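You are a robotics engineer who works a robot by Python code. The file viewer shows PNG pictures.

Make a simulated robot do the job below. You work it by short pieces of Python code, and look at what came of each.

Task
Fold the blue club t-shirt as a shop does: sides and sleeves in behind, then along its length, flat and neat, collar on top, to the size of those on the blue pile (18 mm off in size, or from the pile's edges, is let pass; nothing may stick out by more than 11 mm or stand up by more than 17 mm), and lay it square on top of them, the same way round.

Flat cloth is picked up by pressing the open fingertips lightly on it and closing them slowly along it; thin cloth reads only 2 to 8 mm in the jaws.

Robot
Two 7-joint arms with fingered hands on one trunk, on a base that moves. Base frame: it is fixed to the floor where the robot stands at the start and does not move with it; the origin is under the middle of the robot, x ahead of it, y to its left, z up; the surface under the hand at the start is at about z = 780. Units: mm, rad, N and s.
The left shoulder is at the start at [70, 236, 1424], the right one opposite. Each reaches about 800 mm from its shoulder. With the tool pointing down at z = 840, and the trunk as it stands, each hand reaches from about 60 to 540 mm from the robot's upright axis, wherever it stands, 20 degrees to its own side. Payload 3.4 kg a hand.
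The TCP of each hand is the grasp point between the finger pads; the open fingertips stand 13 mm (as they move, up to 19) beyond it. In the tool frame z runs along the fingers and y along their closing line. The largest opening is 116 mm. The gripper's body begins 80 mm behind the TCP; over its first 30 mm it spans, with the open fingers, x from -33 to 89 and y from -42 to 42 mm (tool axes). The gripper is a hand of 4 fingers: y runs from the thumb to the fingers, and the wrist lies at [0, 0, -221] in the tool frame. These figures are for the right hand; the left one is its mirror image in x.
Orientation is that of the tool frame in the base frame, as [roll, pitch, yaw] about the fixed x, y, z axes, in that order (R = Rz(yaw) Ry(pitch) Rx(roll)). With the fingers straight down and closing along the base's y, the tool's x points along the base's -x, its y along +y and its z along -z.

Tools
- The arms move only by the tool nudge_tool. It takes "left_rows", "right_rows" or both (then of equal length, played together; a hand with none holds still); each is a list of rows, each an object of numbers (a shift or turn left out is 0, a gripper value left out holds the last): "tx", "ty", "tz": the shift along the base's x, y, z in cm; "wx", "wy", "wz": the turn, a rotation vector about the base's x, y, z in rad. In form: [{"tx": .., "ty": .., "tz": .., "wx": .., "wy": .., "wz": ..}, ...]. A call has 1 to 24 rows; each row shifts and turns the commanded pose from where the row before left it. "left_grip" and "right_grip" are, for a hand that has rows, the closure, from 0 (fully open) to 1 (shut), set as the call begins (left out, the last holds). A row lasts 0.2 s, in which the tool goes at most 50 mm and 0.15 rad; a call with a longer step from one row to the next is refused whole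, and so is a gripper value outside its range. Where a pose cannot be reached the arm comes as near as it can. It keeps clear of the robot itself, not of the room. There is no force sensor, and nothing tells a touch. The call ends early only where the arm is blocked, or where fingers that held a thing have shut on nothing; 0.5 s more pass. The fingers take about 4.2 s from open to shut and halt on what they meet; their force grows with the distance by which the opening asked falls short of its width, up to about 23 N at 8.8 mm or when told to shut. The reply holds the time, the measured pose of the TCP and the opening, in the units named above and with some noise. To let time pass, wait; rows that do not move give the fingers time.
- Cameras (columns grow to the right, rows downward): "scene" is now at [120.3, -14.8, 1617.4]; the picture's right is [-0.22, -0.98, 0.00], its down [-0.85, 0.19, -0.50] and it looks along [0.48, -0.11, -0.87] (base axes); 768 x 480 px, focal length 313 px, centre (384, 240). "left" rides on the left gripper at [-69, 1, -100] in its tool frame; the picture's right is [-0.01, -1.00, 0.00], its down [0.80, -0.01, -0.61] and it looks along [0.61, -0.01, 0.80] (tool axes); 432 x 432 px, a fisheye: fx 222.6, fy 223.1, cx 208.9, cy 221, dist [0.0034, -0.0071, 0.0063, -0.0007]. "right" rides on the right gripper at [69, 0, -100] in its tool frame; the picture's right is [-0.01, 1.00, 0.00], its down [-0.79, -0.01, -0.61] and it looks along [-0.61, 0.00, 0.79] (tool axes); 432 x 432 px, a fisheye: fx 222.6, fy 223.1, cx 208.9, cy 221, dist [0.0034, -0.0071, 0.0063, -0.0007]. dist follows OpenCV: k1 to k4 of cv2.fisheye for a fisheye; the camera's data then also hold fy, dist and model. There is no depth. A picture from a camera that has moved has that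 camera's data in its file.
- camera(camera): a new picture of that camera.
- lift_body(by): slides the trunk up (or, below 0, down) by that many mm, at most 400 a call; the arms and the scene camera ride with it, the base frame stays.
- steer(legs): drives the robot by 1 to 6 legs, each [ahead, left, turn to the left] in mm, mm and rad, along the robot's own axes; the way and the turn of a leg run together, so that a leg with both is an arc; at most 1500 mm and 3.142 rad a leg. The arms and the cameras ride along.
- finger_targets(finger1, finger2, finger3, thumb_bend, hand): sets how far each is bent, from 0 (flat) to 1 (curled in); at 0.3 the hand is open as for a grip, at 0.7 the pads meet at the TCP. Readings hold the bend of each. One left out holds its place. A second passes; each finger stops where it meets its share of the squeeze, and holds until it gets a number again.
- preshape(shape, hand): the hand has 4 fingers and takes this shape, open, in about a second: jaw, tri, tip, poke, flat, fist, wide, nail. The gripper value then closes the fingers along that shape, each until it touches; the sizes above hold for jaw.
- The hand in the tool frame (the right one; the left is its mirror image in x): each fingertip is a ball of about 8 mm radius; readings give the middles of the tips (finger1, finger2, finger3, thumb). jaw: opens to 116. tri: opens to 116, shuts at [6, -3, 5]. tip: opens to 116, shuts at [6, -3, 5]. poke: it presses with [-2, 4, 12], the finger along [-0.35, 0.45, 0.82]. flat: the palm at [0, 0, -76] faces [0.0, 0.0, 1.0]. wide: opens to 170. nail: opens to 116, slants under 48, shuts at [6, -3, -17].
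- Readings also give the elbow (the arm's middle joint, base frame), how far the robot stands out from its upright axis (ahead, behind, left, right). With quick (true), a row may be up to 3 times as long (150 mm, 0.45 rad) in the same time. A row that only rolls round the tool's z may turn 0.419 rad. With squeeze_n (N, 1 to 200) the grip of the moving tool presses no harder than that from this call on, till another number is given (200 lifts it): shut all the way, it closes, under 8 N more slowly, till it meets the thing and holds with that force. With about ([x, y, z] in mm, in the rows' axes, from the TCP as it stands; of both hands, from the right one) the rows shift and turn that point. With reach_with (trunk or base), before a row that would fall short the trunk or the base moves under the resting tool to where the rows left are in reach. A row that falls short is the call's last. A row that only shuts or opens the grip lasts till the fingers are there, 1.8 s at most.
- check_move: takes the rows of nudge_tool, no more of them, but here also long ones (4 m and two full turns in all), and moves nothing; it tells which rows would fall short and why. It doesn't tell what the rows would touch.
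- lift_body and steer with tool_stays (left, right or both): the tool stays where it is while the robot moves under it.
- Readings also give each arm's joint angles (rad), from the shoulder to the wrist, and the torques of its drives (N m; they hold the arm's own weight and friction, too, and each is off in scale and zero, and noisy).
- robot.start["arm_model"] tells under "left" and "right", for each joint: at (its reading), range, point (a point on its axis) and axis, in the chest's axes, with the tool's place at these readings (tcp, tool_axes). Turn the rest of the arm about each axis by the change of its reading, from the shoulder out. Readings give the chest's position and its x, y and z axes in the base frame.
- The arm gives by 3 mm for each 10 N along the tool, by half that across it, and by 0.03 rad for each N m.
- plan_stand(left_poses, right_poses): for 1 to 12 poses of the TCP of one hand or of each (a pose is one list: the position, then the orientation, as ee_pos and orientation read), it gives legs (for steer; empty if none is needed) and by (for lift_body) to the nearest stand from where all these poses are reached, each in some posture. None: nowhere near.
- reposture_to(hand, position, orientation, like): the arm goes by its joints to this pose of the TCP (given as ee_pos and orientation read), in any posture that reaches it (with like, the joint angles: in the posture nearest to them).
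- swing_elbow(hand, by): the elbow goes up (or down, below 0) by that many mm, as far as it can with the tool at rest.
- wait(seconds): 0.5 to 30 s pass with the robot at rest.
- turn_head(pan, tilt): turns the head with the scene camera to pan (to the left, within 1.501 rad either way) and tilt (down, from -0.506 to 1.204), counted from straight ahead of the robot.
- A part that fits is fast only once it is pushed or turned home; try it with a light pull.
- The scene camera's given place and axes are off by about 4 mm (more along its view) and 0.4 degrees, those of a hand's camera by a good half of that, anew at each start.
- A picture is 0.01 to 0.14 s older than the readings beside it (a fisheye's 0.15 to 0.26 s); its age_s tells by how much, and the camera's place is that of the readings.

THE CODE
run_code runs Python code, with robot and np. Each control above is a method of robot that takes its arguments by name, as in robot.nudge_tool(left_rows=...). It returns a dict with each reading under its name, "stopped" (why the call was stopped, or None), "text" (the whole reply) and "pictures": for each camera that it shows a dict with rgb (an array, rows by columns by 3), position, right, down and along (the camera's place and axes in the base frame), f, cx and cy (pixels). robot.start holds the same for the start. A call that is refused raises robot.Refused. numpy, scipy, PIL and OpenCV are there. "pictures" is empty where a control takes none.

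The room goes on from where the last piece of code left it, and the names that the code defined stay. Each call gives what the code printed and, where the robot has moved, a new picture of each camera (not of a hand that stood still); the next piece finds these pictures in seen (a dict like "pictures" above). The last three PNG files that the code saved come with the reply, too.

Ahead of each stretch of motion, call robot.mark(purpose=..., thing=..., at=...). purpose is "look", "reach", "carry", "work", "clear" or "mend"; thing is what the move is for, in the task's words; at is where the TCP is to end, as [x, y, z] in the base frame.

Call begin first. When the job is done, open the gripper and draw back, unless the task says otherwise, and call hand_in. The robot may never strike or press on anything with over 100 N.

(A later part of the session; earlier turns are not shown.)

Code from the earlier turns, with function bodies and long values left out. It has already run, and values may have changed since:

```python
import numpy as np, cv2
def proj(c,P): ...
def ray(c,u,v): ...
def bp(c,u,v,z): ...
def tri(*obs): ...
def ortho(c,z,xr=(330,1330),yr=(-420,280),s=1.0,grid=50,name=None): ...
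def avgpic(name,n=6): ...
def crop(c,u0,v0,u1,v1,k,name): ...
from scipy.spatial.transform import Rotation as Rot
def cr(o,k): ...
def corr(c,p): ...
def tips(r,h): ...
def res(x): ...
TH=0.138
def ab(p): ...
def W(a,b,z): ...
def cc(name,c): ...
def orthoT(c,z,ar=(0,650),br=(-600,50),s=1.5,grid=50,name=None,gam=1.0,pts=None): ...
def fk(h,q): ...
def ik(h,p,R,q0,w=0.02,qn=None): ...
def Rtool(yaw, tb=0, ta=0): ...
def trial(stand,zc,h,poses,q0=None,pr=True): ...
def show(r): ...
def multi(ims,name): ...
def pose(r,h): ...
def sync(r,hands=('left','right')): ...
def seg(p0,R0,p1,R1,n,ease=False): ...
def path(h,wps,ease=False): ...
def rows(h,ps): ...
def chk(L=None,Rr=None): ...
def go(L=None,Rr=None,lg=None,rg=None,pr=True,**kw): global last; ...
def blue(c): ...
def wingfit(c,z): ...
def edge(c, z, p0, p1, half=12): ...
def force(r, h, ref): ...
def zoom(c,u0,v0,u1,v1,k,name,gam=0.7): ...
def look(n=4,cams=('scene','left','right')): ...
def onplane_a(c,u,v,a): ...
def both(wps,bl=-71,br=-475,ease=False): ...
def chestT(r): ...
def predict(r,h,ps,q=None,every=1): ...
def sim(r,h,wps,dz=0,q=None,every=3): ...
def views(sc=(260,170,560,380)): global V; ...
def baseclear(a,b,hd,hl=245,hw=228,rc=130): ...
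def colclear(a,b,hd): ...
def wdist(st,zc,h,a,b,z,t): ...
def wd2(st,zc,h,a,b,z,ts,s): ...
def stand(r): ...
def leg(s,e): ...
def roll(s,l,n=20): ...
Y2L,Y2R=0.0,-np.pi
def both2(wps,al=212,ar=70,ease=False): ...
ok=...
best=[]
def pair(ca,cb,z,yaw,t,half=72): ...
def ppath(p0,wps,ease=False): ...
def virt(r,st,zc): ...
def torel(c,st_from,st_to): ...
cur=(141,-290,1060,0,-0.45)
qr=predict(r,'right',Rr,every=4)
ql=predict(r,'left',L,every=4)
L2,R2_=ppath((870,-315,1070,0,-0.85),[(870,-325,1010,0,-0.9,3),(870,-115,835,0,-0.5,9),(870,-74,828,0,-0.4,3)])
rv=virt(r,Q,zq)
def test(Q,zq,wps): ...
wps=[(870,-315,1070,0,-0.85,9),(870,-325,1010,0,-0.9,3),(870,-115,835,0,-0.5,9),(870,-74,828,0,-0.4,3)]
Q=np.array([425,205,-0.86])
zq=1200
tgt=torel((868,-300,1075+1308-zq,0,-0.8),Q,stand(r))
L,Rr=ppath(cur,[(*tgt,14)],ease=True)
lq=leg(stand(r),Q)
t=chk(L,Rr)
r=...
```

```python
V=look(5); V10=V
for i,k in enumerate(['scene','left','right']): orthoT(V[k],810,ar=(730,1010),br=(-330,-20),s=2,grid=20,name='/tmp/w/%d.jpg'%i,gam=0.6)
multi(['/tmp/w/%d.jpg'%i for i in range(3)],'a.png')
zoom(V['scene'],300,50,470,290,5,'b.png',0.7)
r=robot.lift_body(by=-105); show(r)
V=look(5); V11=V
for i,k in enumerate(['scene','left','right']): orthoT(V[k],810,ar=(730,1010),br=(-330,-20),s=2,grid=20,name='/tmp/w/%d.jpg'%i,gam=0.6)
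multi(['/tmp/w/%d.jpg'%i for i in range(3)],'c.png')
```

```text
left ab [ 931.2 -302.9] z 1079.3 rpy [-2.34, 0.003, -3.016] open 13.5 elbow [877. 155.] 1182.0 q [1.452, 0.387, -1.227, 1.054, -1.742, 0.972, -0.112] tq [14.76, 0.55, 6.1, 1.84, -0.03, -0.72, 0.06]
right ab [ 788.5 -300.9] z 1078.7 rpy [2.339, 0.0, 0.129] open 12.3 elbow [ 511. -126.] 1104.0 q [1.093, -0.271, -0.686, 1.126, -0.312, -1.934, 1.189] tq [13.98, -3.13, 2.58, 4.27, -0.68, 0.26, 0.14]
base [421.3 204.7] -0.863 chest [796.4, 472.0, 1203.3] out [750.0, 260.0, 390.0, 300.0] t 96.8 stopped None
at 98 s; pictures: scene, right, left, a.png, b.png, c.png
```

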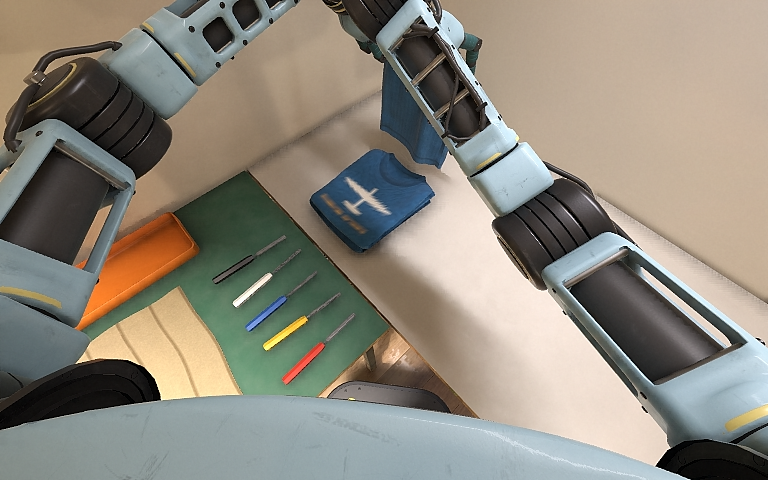

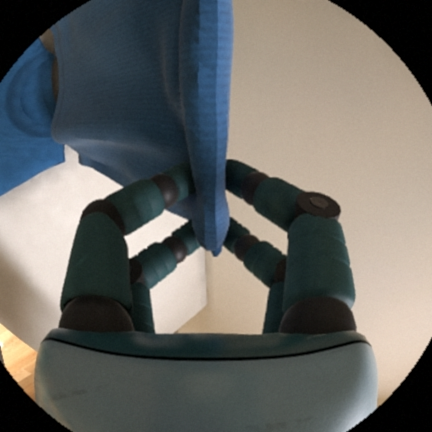

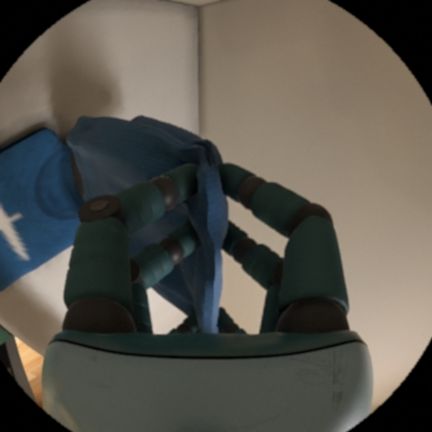

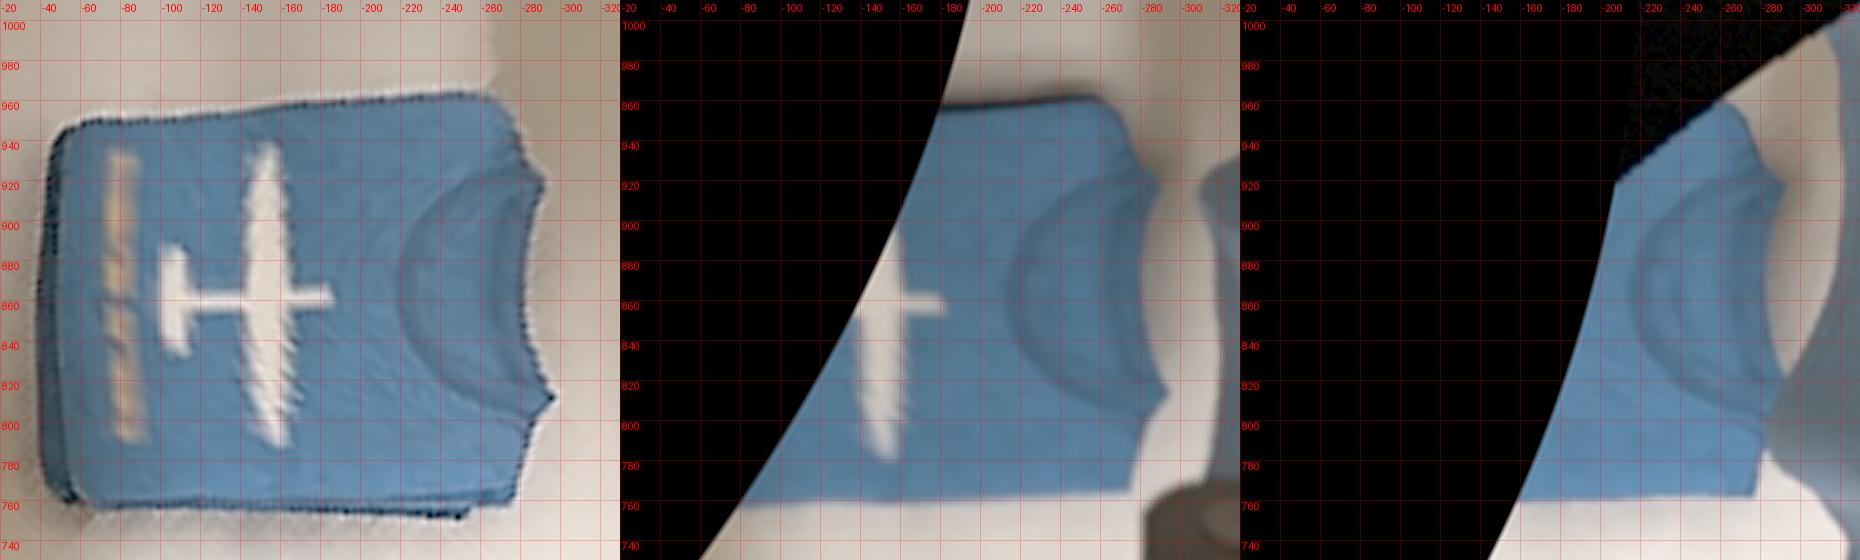

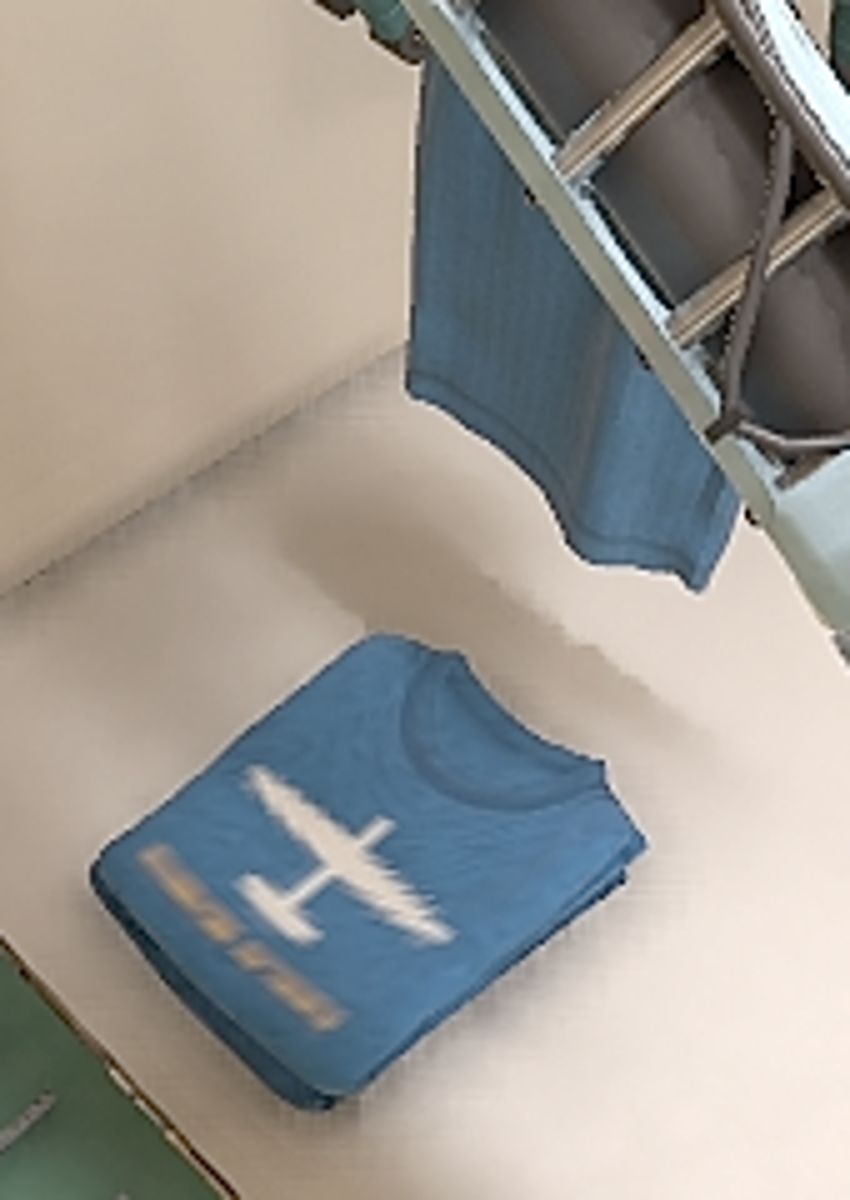

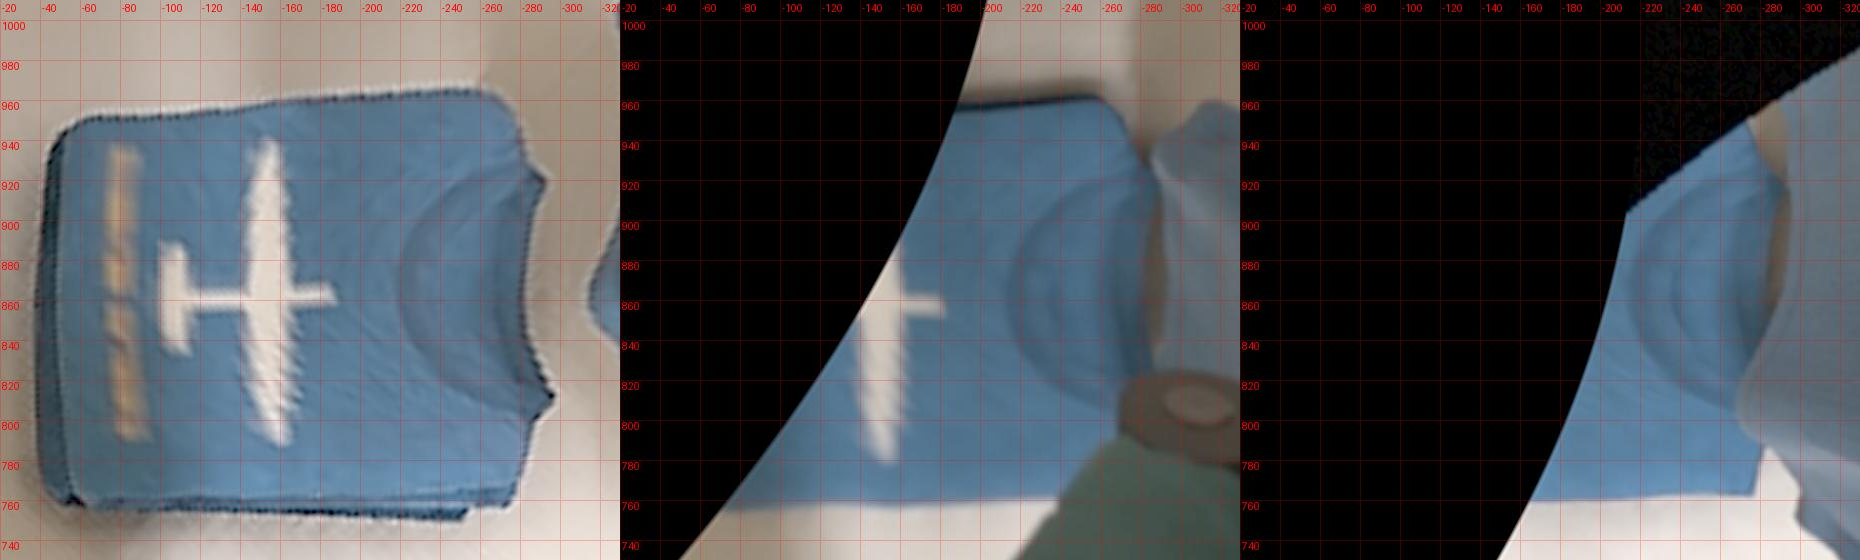

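```python
def T(*obs):
    p,e=tri(*obs); return np.r_[ab(p),p[2]].round(1),np.round(e,1)
print('near corner',T((V['scene'],440,168),(V['right'],79,164)))
print('crest',T((V['scene'],417,162.4),(V['right'],53,140)))
print('far corner',T((V['scene'],381.5,129),(V['left'],78,118)),T((V['scene'],381.5,129),(V['left'],66,141)))
zoom(V['left'],20,80,260,340,4,'/tmp/w/1.jpg',0.45); zoom(V['right'],20,0,240,260,4,'/tmp/w/2.jpg',0.5)
multi(['/tmp/w/1.jpg','/tmp/w/2.jpg'],'a.png')
```

```text
near corner (array([ 770.1, -285.5,  880.9]), array([2.8, 2.8]))
crest (array([ 812.1, -260.3,  884.6]), array([0.3, 0.3]))
far corner (array([ 965.7, -298.3,  855.2]), array([1.5, 1.5])) (array([ 945.4, -275.5,  880.3]), array([1.9, 1.9]))
at 98 s; pictures: a.png
```

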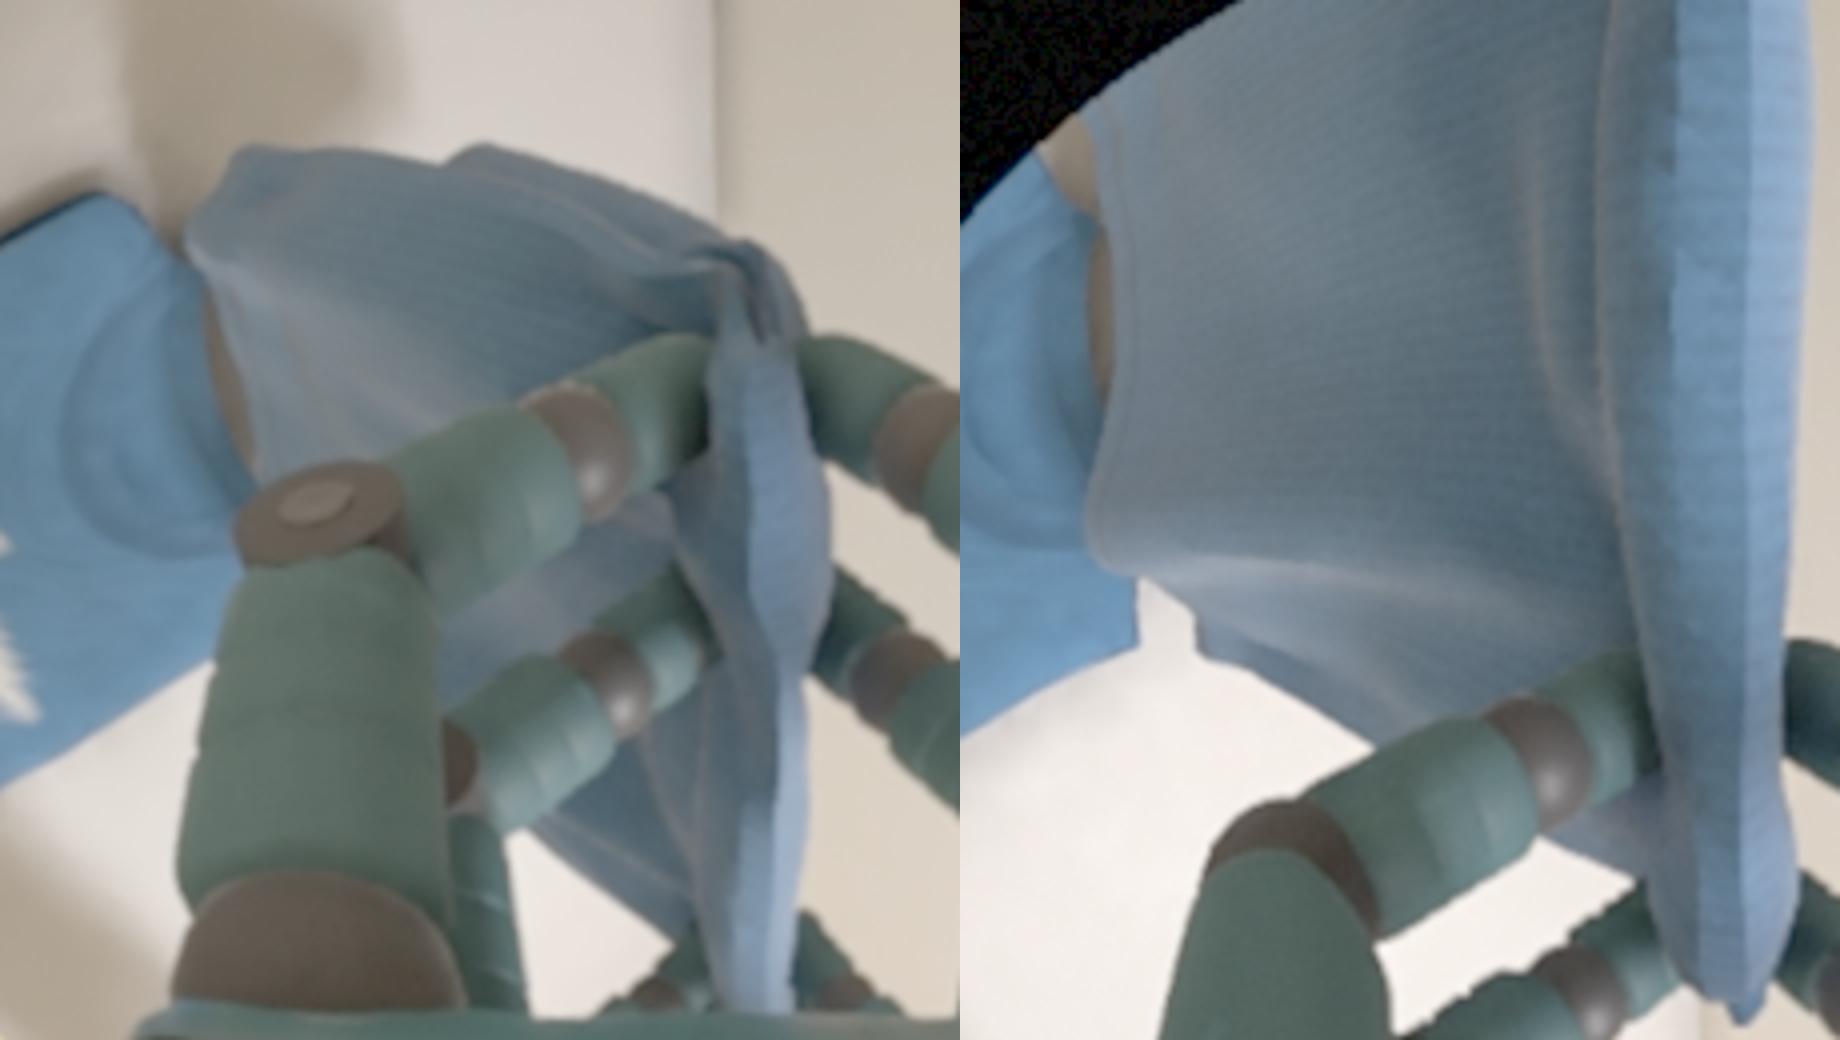

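```python
sync(r)
cur=(861,-302,1079,0,-0.8)
L,Rr=ppath(cur,[(861,-340,1035,0,-0.95,4),(861,-343,1003,0,-0.95,3),(861,-320,991,0,-0.9,2),(861,-262,981,0,-0.8,4)])
predict(r,'right',Rr,every=3); predict(r,'left',L,every=3)
t=chk(L,Rr)
if 'every row is in reach' in t:
    r=go(L,Rr); cur=(861,-262,981,0,-0.8)
    V=look(4)
    zoom(V['left'],0,60,260,340,3,'/tmp/w/1.jpg',0.45); zoom(V['right'],0,0,260,280,3,'/tmp/w/2.jpg',0.5)
    multi(['/tmp/w/1.jpg','/tmp/w/2.jpg'],'a.png')
    zoom(V['scene'],290,50,490,270,5,'b.png',0.7)
```

```text
right [ 789. -330.] 1046 err 0 [ 1.04 -0.21 -0.75  1.08 -0.36 -1.79  1.24] elbow [ 500. -132.] 1087
right [ 789. -342.] 1014 err 0 [ 0.99 -0.19 -0.78  1.04 -0.39 -1.7   1.29] elbow [ 493. -131.] 1075
right [ 789. -320.] 991 err 0 [ 0.94 -0.21 -0.79  1.06 -0.38 -1.73  1.32] elbow [ 492. -122.] 1064
right [ 789. -276.] 984 err 0 [ 0.89 -0.26 -0.79  1.13 -0.37 -1.82  1.33] elbow [ 494. -107.] 1056
right [ 789. -262.] 981 err 0 [ 0.88 -0.27 -0.79  1.15 -0.37 -1.84  1.34] elbow [ 495. -101.] 1053
left [ 933. -330.] 1046 err 0 [ 1.36  0.31 -1.21  0.93 -1.75  0.78 -0.2 ] elbow [864. 141.] 1157
left [ 933. -342.] 1014 err 0 [ 1.3   0.26 -1.2   0.84 -1.73  0.68 -0.28] elbow [853. 132.] 1141
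left [ 933. -320.] 991 err 0 [ 1.27  0.34 -1.23  0.96 -1.77  0.7  -0.21] elbow [865. 151.] 1133
left [ 933. -276.] 984 err 0 [ 1.26  0.5  -1.27  1.19 -1.82  0.78 -0.09] elbow [887. 187.] 1133
left [ 933. -262.] 981 err 0 [ 1.25  0.54 -1.27  1.25 -1.83  0.81 -0.06] elbow [892. 199.] 1133
every row is in reach
left fingertips at the last pose, as now bent (base frame): [[1381.0, 89.0, 973.0], [1343.0, 84.0, 973.0], [1345.0, 70.0, 986.0], [1383.0, 76.0, 985.0]]
right fingertips at the last pose, as now bent (base frame): [[1240.0, 55.0, 987.0], [1202.0, 50.0, 986.0], [1201.0, 63.0, 974.0], [1238.0, 69.0, 974.0]]
left ab [ 932.2 -261.5] z 979.2 rpy [-2.339, -0.002, -3.002] open 13.5 elbow [893. 203.] 1133.0 q [1.248, 0.559, -1.274, 1.278, -1.84, 0.799, -0.04] tq [14.47, 0.24, 6.91, 1.16, 0.05, -0.62, 0.01]
right ab [ 788.4 -261.5] z 980.3 rpy [2.341, 0.002, 0.14] open 12.3 elbow [492. -99.] 1050.0 q [0.853, -0.274, -0.785, 1.175, -0.394, -1.848, 1.321] tq [12.41, -5.21, 2.84, 4.93, -0.72, 0.15, 0.1]
base [421.3 204.7] -0.863 chest [796.0, 472.7, 1203.7] out [720.0, 260.0, 430.0, 300.0] t 100.8 stopped None
  left meas-cmd [-0.8  0.5 -1.8] [-0.003  0.002  0.002] tips [[-19.9, 7.6, 3.0], [18.7, 8.4, 2.4], [18.9, -11.6, 2.6], [-19.3, -10.5, 3.4]]
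  right meas-cmd [-0.6  0.5 -0.7] [-0.001  0.002  0.002] tips [[18.9, 11.9, 4.2], [-19.3, 10.9, 2.3], [-19.5, -7.2, 1.8], [19.1, -8.2, 2.1]]
at 102 s; pictures: scene, right, left, a.png, b.png
```

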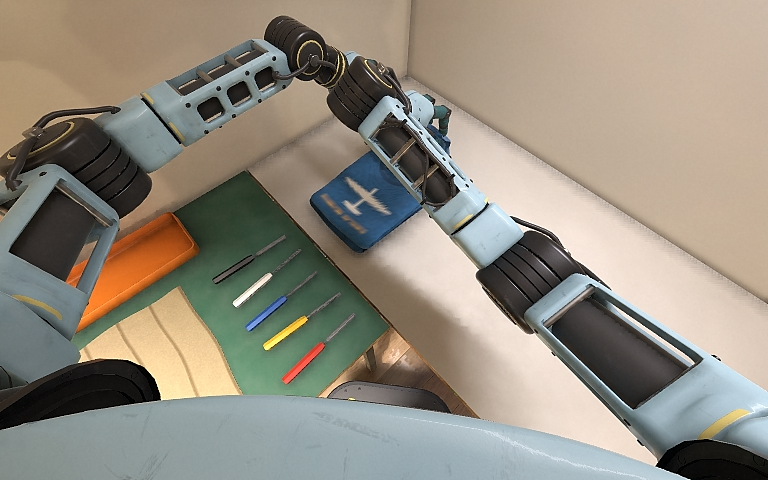

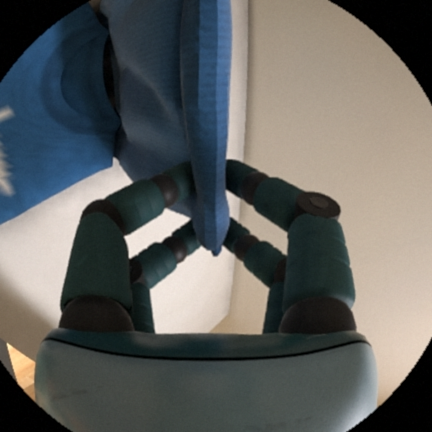

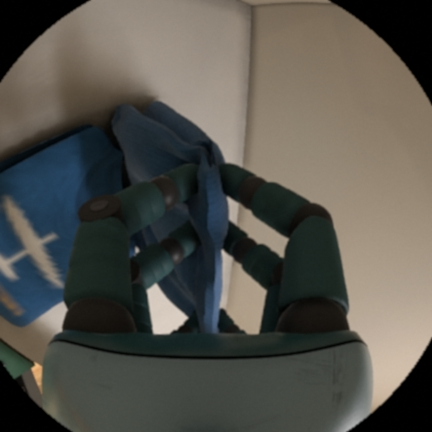

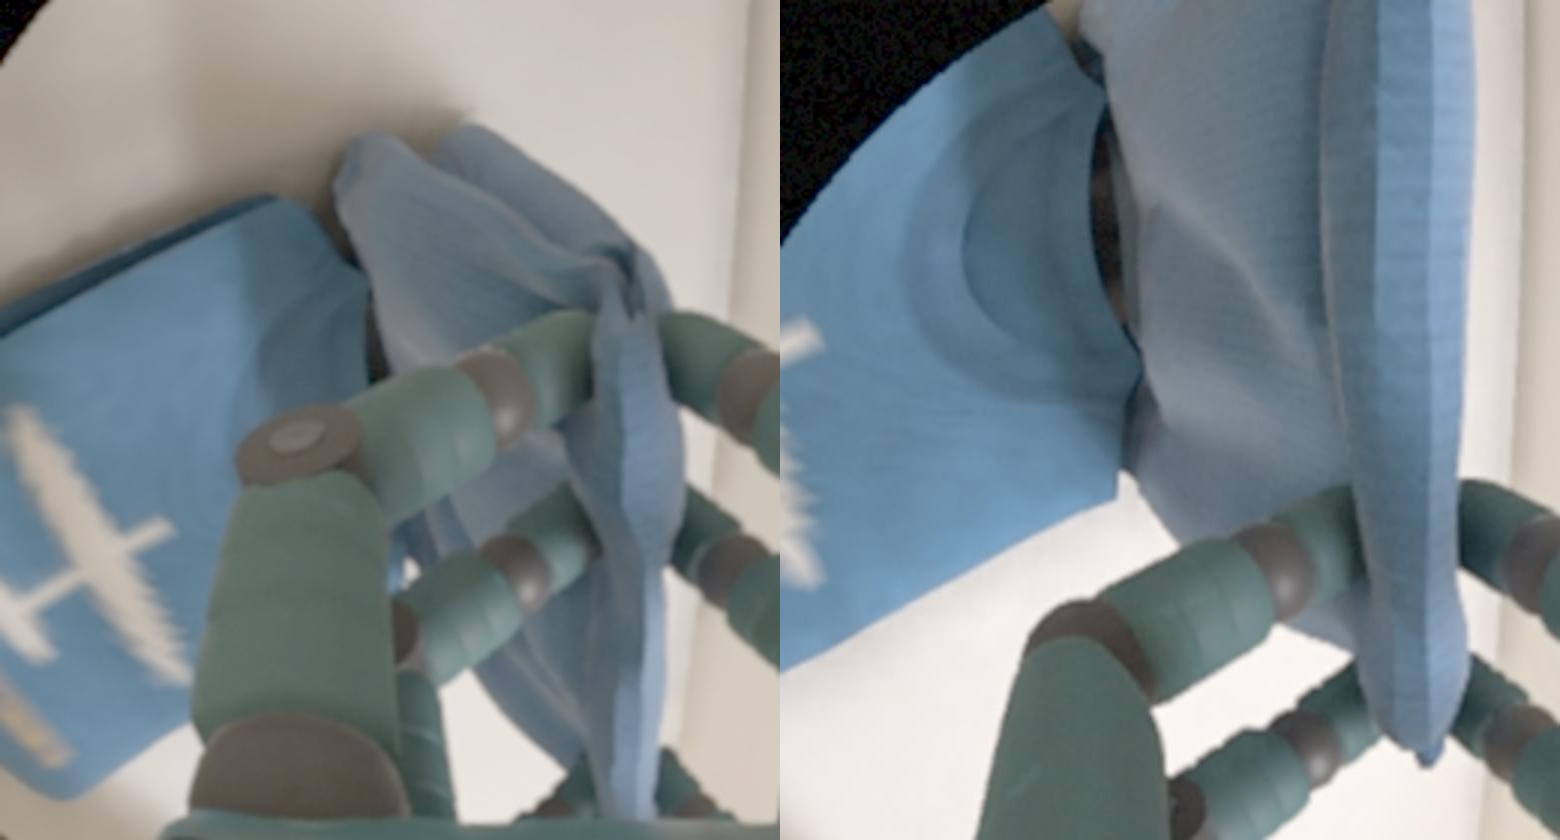

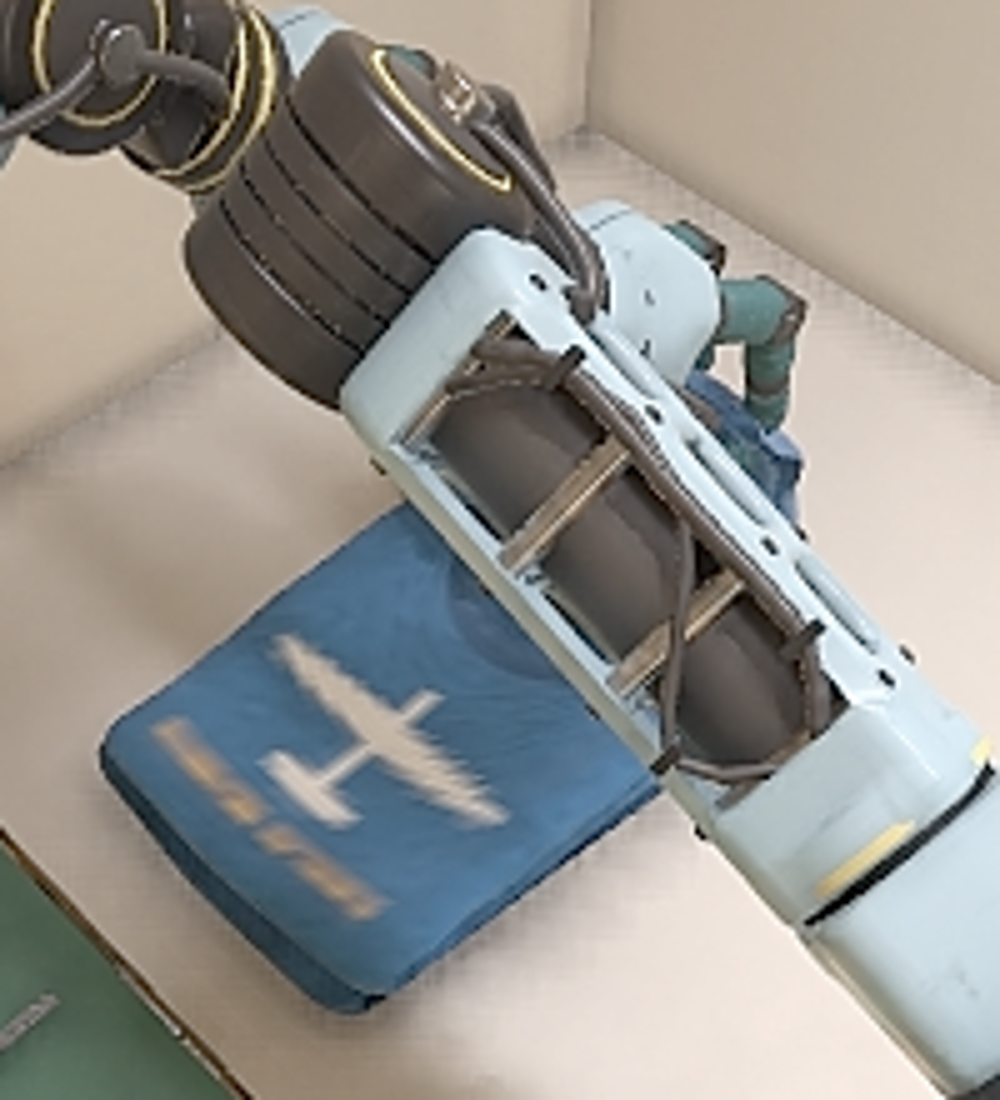

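```python
L,Rr=ppath(cur,[(861,-190,938,0,-0.75,6),(861,-132,880,0,-0.68,6)])
predict(r,'right',Rr,every=3)
t=chk(L,Rr)
if 'every row is in reach' in t:
    r=go(L,Rr); cur=(861,-132,880,0,-0.68)
    V=look(4)
    zoom(V['left'],60,60,400,340,3,'/tmp/w/1.jpg',0.45); zoom(V['right'],60,0,400,280,3,'/tmp/w/2.jpg',0.5)
    multi(['/tmp/w/1.jpg','/tmp/w/2.jpg'],'a.png')
    zoom(V['scene'],290,70,490,270,5,'b.png',0.7)
```

```text
right [ 789. -226.] 960 err 0 [ 0.8  -0.32 -0.82  1.17 -0.41 -1.86  1.38] elbow [494. -81.] 1041
right [ 789. -190.] 938 err 0 [ 0.74 -0.36 -0.86  1.17 -0.42 -1.88  1.43] elbow [493. -63.] 1032
right [ 789. -161.] 909 err 0 [ 0.69 -0.38 -0.91  1.14 -0.4  -1.86  1.51] elbow [490. -50.] 1025
right [ 789. -132.] 880 err 0 [ 0.69 -0.38 -1.01  1.09 -0.29 -1.85  1.63] elbow [490. -47.] 1024
every row is in reach
left fingertips at the last pose, as now bent (base frame): [[1363.0, 219.0, 872.0], [1325.0, 214.0, 872.0], [1327.0, 199.0, 883.0], [1365.0, 205.0, 882.0]]
right fingertips at the last pose, as now bent (base frame): [[1222.0, 182.0, 884.0], [1184.0, 179.0, 884.0], [1182.0, 193.0, 873.0], [1220.0, 199.0, 873.0]]
left ab [ 931.7 -131.2] z 878.2 rpy [-2.461, 0.002, -3.006] open 13.3 elbow [907. 307.] 1114.0 q [1.042, 0.916, -1.346, 1.646, -1.923, 0.716, 0.026] tq [10.37, 2.35, 6.76, 1.64, -0.03, -0.48, 0.04]
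right ab [ 787.7 -131.9] z 878.8 rpy [2.459, 0.002, 0.134] open 12.2 elbow [495. -85.] 1046.0 q [0.866, -0.291, -1.257, 1.107, 0.07, -1.88, 1.813] tq [10.48, -4.91, 4.14, 4.18, -0.56, -0.02, 0.1]
base [421.3 204.7] -0.863 chest [795.9, 473.6, 1203.3] out [620.0, 260.0, 510.0, 300.0] t 104.5 stopped None
  left meas-cmd [-1.3  0.8 -1.8] [-0.001 -0.002 -0.002] tips [[-18.7, 8.8, 2.0], [18.7, 8.4, 2.4], [19.4, -9.8, 3.2], [-18.8, -9.5, 2.1]]
  right meas-cmd [-1.3  0.1 -1.2] [-0.003  0.002 -0.004] tips [[19.6, 11.4, 2.5], [-19.5, 9.8, 3.6], [-19.5, -7.2, 1.8], [19.2, -8.6, 1.8]]
at 104 s; pictures: scene, right, left, b.png
```

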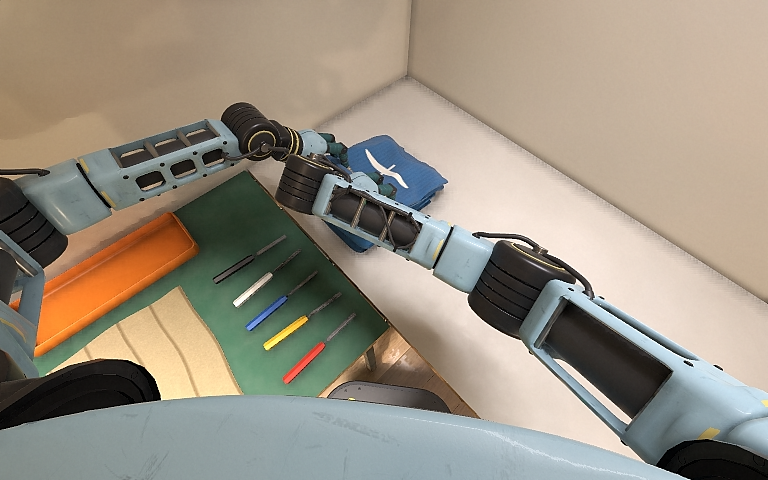

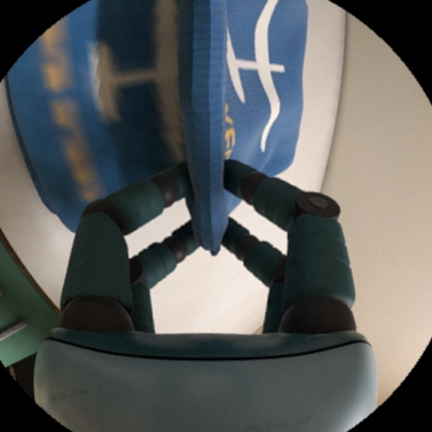

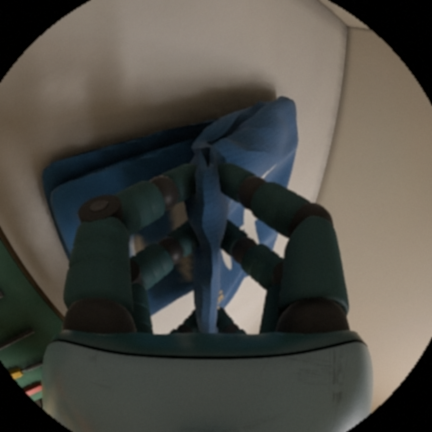

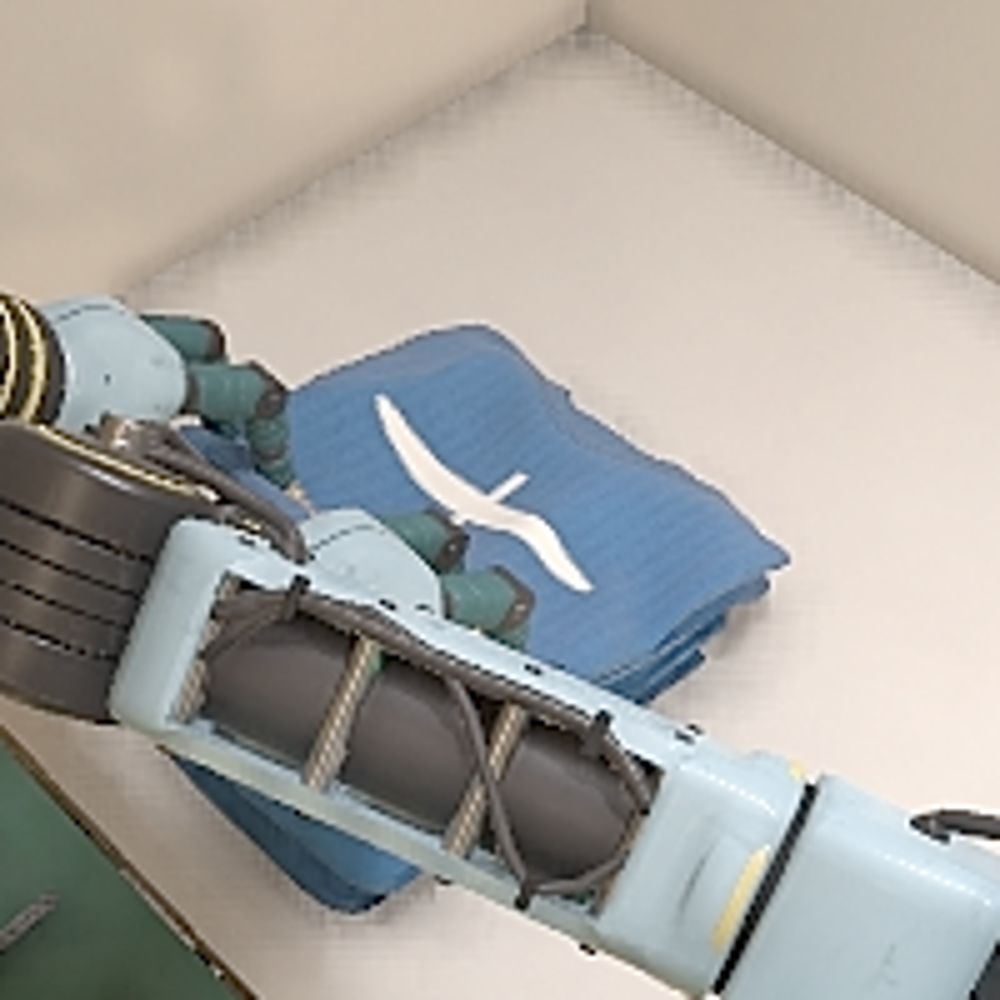

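```python
L,Rr=ppath(cur,[(862,-108,846,0,-0.62,4),(862,-82,835,0,-0.58,4)])
predict(r,'right',Rr,every=4)
t=chk(L,Rr)
def pv(z=828):
    global V
    V=look(5)
    pile=[(761,-60),(761,-160),(763,-275),(812,-294),(918,-291),(961,-260),(956,-170),(950,-65),(940,-52),(860,-48),(780,-50)]
    for i,k in enumerate(['scene','left','right']): orthoT(V[k],z,ar=(720,1010),br=(-340,-20),s=2,grid=20,name='/tmp/w/%d.jpg'%i,gam=0.6,pts=pile)
    multi(['/tmp/w/%d.jpg'%i for i in range(3)],'c.png')
    zoom(V['scene'],290,90,490,270,5,'b.png',0.7)
    zoom(V['left'],100,40,400,340,3,'/tmp/w/1.jpg',0.45); zoom(V['right'],100,0,400,300,3,'/tmp/w/2.jpg',0.5)
    multi(['/tmp/w/1.jpg','/tmp/w/2.jpg'],'a.png')
if 'every row is in reach' in t:
    r=go(L,Rr); cur=(862,-82,835,0,-0.58)
    pv()
```

```text
right [ 790. -108.] 846 err 0 [ 0.82 -0.34 -1.26  1.01  0.08 -1.79  1.84] elbow [498. -67.] 1040
right [790. -82.] 835 err 0 [ 0.79 -0.38 -1.27  0.98  0.09 -1.78  1.87] elbow [500. -53.] 1038
every row is in reach
left fingertips at the last pose, as now bent (base frame): [[1357.0, 270.0, 827.0], [1319.0, 264.0, 827.0], [1321.0, 249.0, 836.0], [1359.0, 254.0, 837.0]]
right fingertips at the last pose, as now bent (base frame): [[1216.0, 233.0, 838.0], [1178.0, 229.0, 837.0], [1176.0, 243.0, 829.0], [1214.0, 250.0, 827.0]]
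left ab [932.5 -81.7] z 835.7 rpy [-2.555, -0.002, -3.004] open 13.3 elbow [904. 331.] 1111.0 q [0.979, 0.997, -1.379, 1.686, -1.929, 0.716, 0.003] tq [6.03, 4.47, 3.46, 0.43, -0.03, 0.67, -0.03]
right ab [788.8 -81.7] z 835.2 rpy [2.553, -0.004, 0.133] open 11.5 elbow [517. -87.] 1081.0 q [1.061, -0.349, -1.637, 0.998, 0.597, -1.719, 2.114] tq [7.21, -5.29, 4.24, 2.29, 0.54, 0.48, 0.03]
base [421.3 204.7] -0.863 chest [794.3, 473.7, 1202.8] out [590.0, 260.0, 520.0, 300.0] t 107.2 stopped None
  left meas-cmd [-1.5  0.3  0.7] [-0.007  0.002 -0.   ] tips [[-18.7, 8.8, 2.0], [18.4, 8.1, 3.2], [19.4, -9.8, 3.2], [-18.8, -9.5, 2.1]]
  right meas-cmd [-1.2  0.3  0.2] [-0.009 -0.004 -0.005] tips [[19.6, 11.4, 2.5], [-19.5, 9.8, 3.6], [-19.5, -7.2, 1.8], [18.9, -9.7, 3.9]]
at 114 s; pictures: scene, right, left, c.png, b.png, a.png
```

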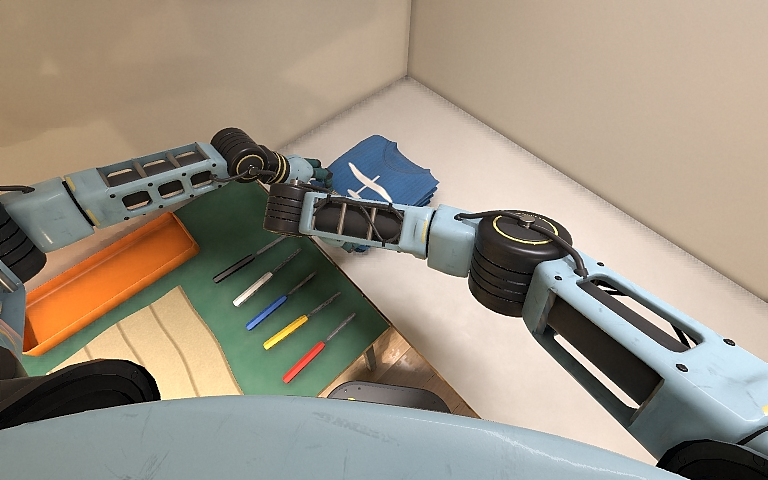

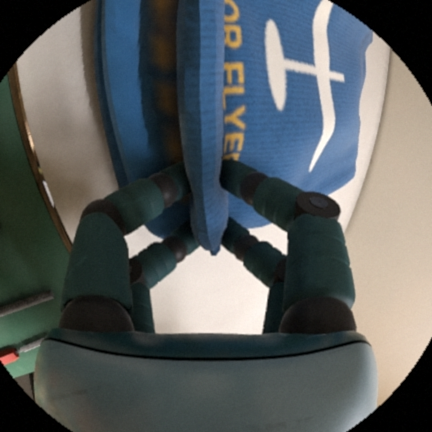

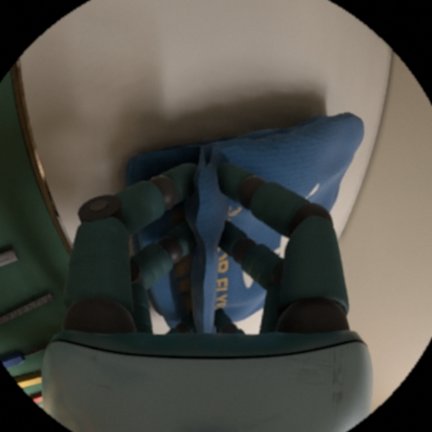

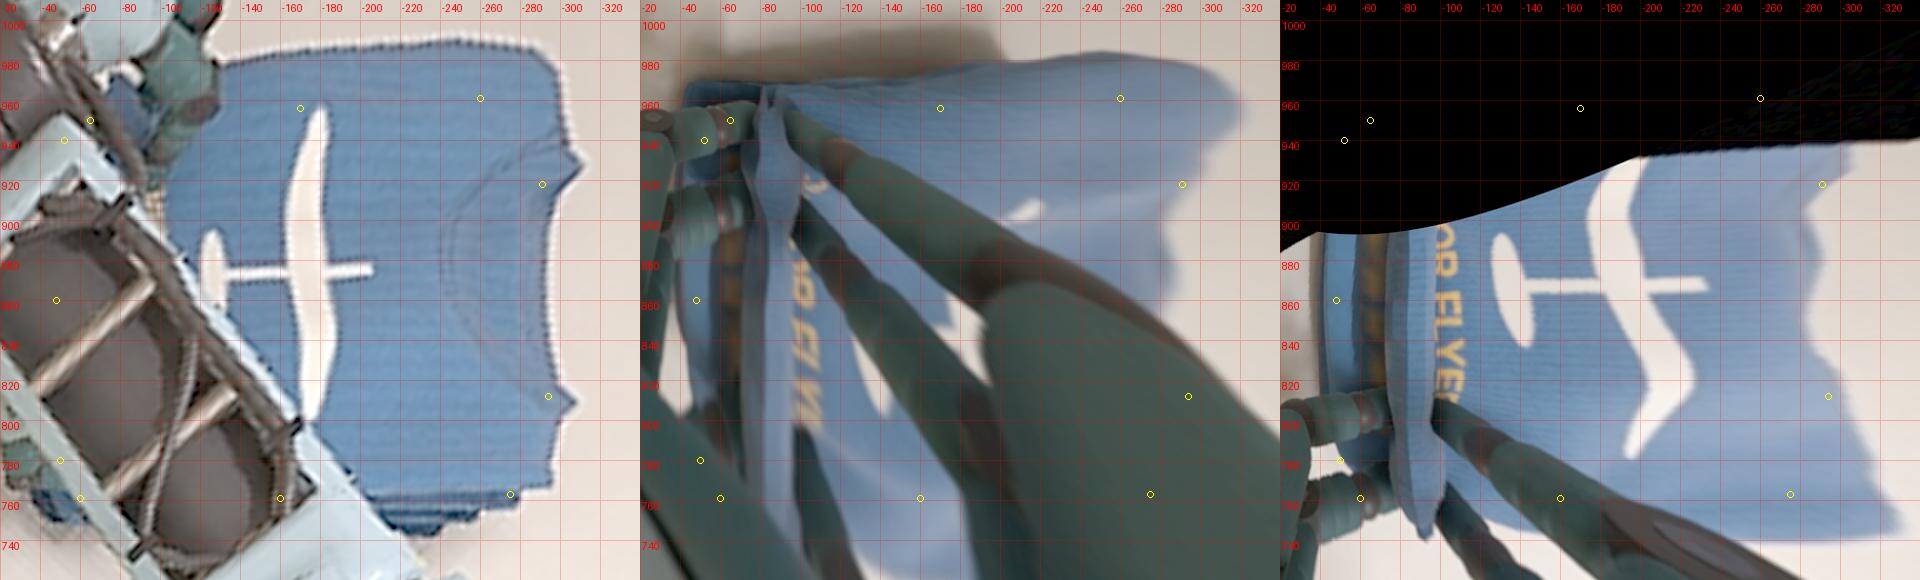

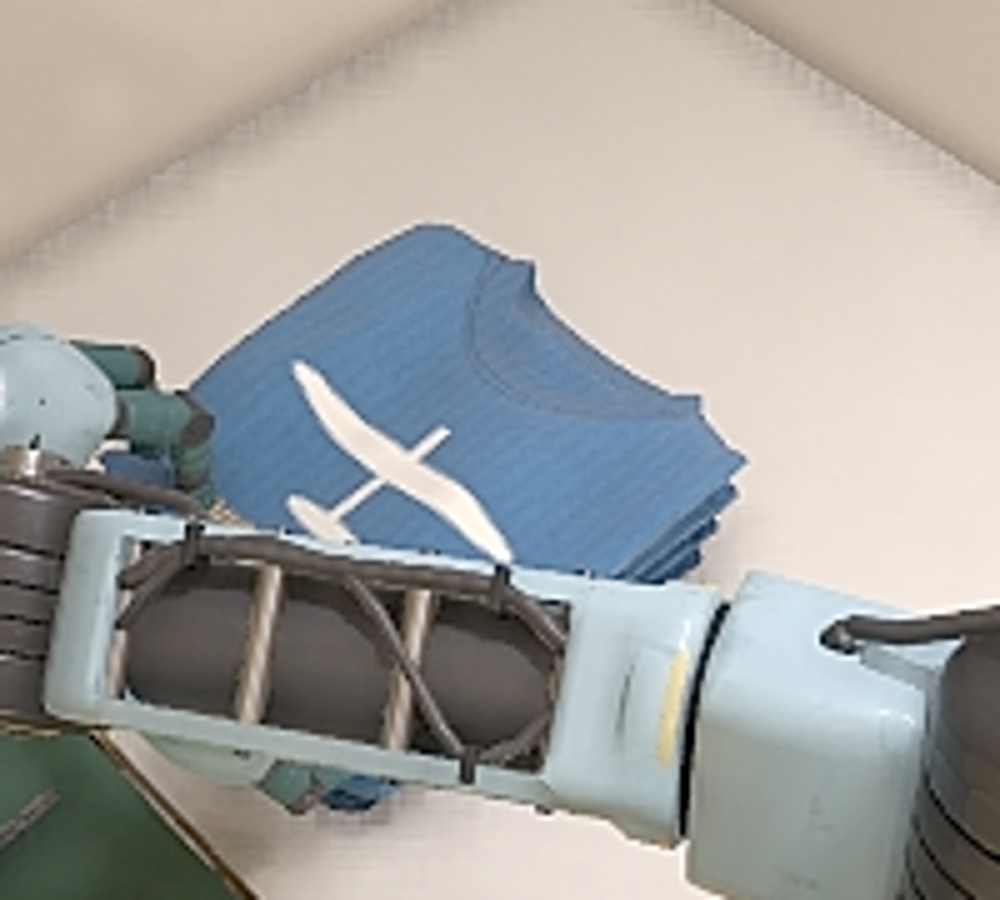

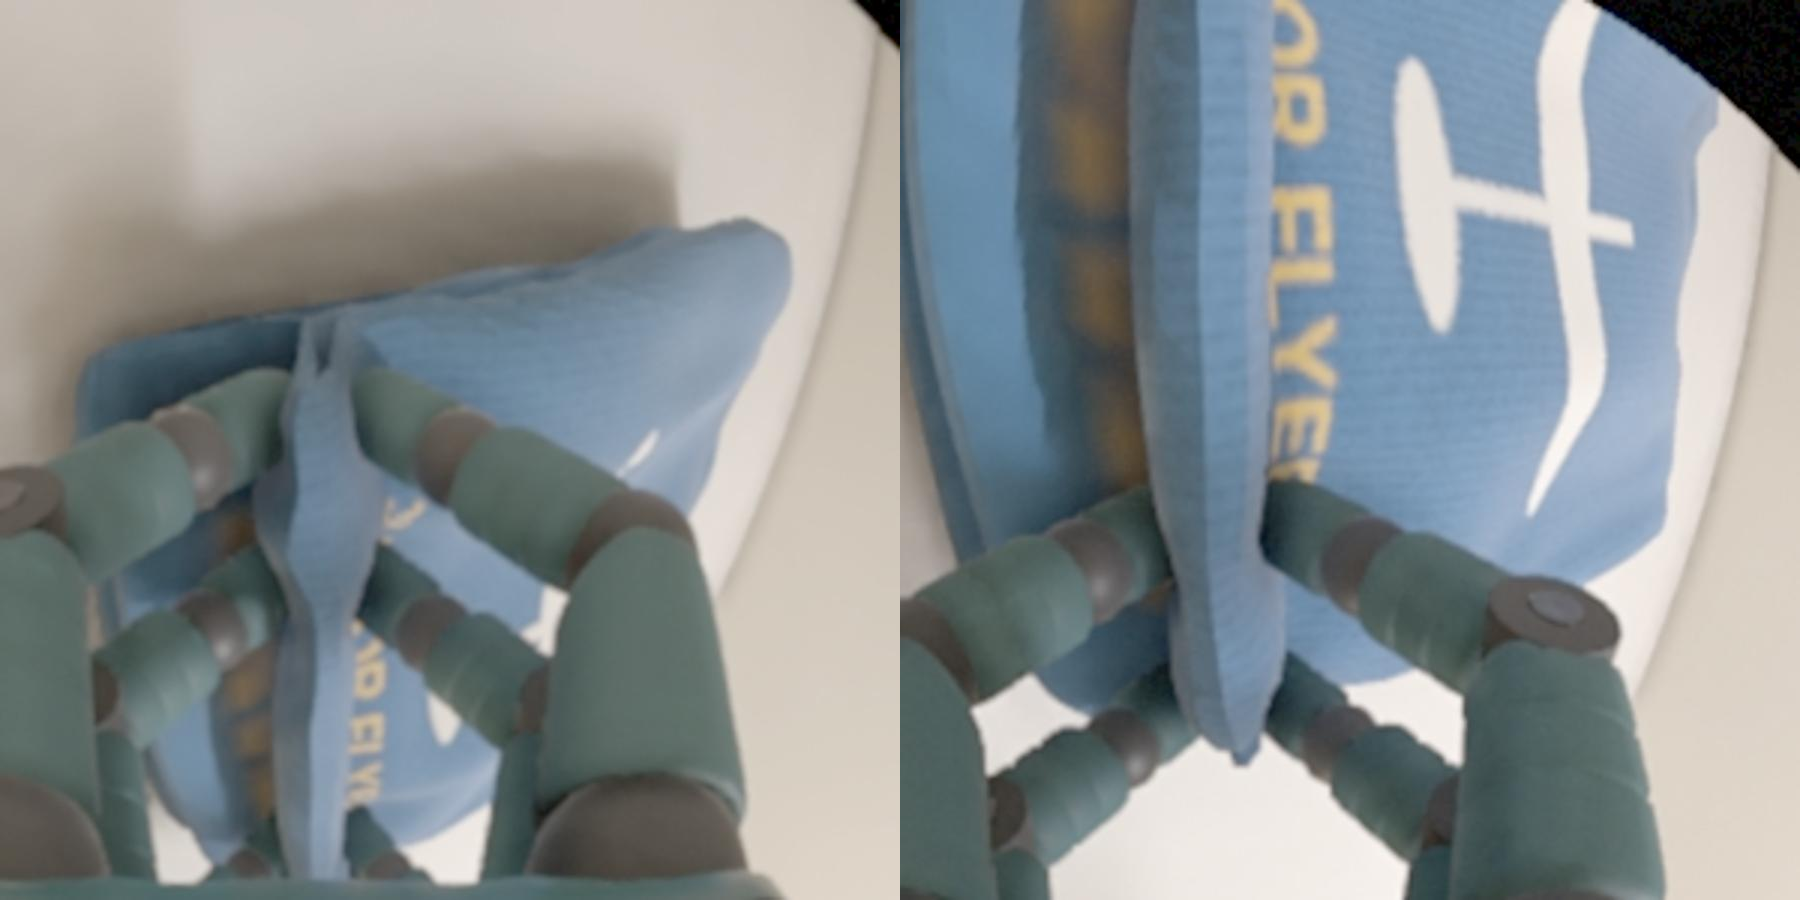

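```python
V12=V
zoom(V['left'],230,90,390,230,9,'a.png',0.45)
zoom(V['scene'],320,120,450,215,11,'b.png',0.7)
zoom(V['right'],260,0,410,215,6,'c.png',0.55)
for k in V: print(k,ab(V[k]['position']).round(),V[k]['position'][2].round())
```

```text
scene [506. 121.] 1396.0
left [1003.  -25.] 919.0
right [857. -28.] 920.0
at 114 s; pictures: a.png, b.png, c.png
```

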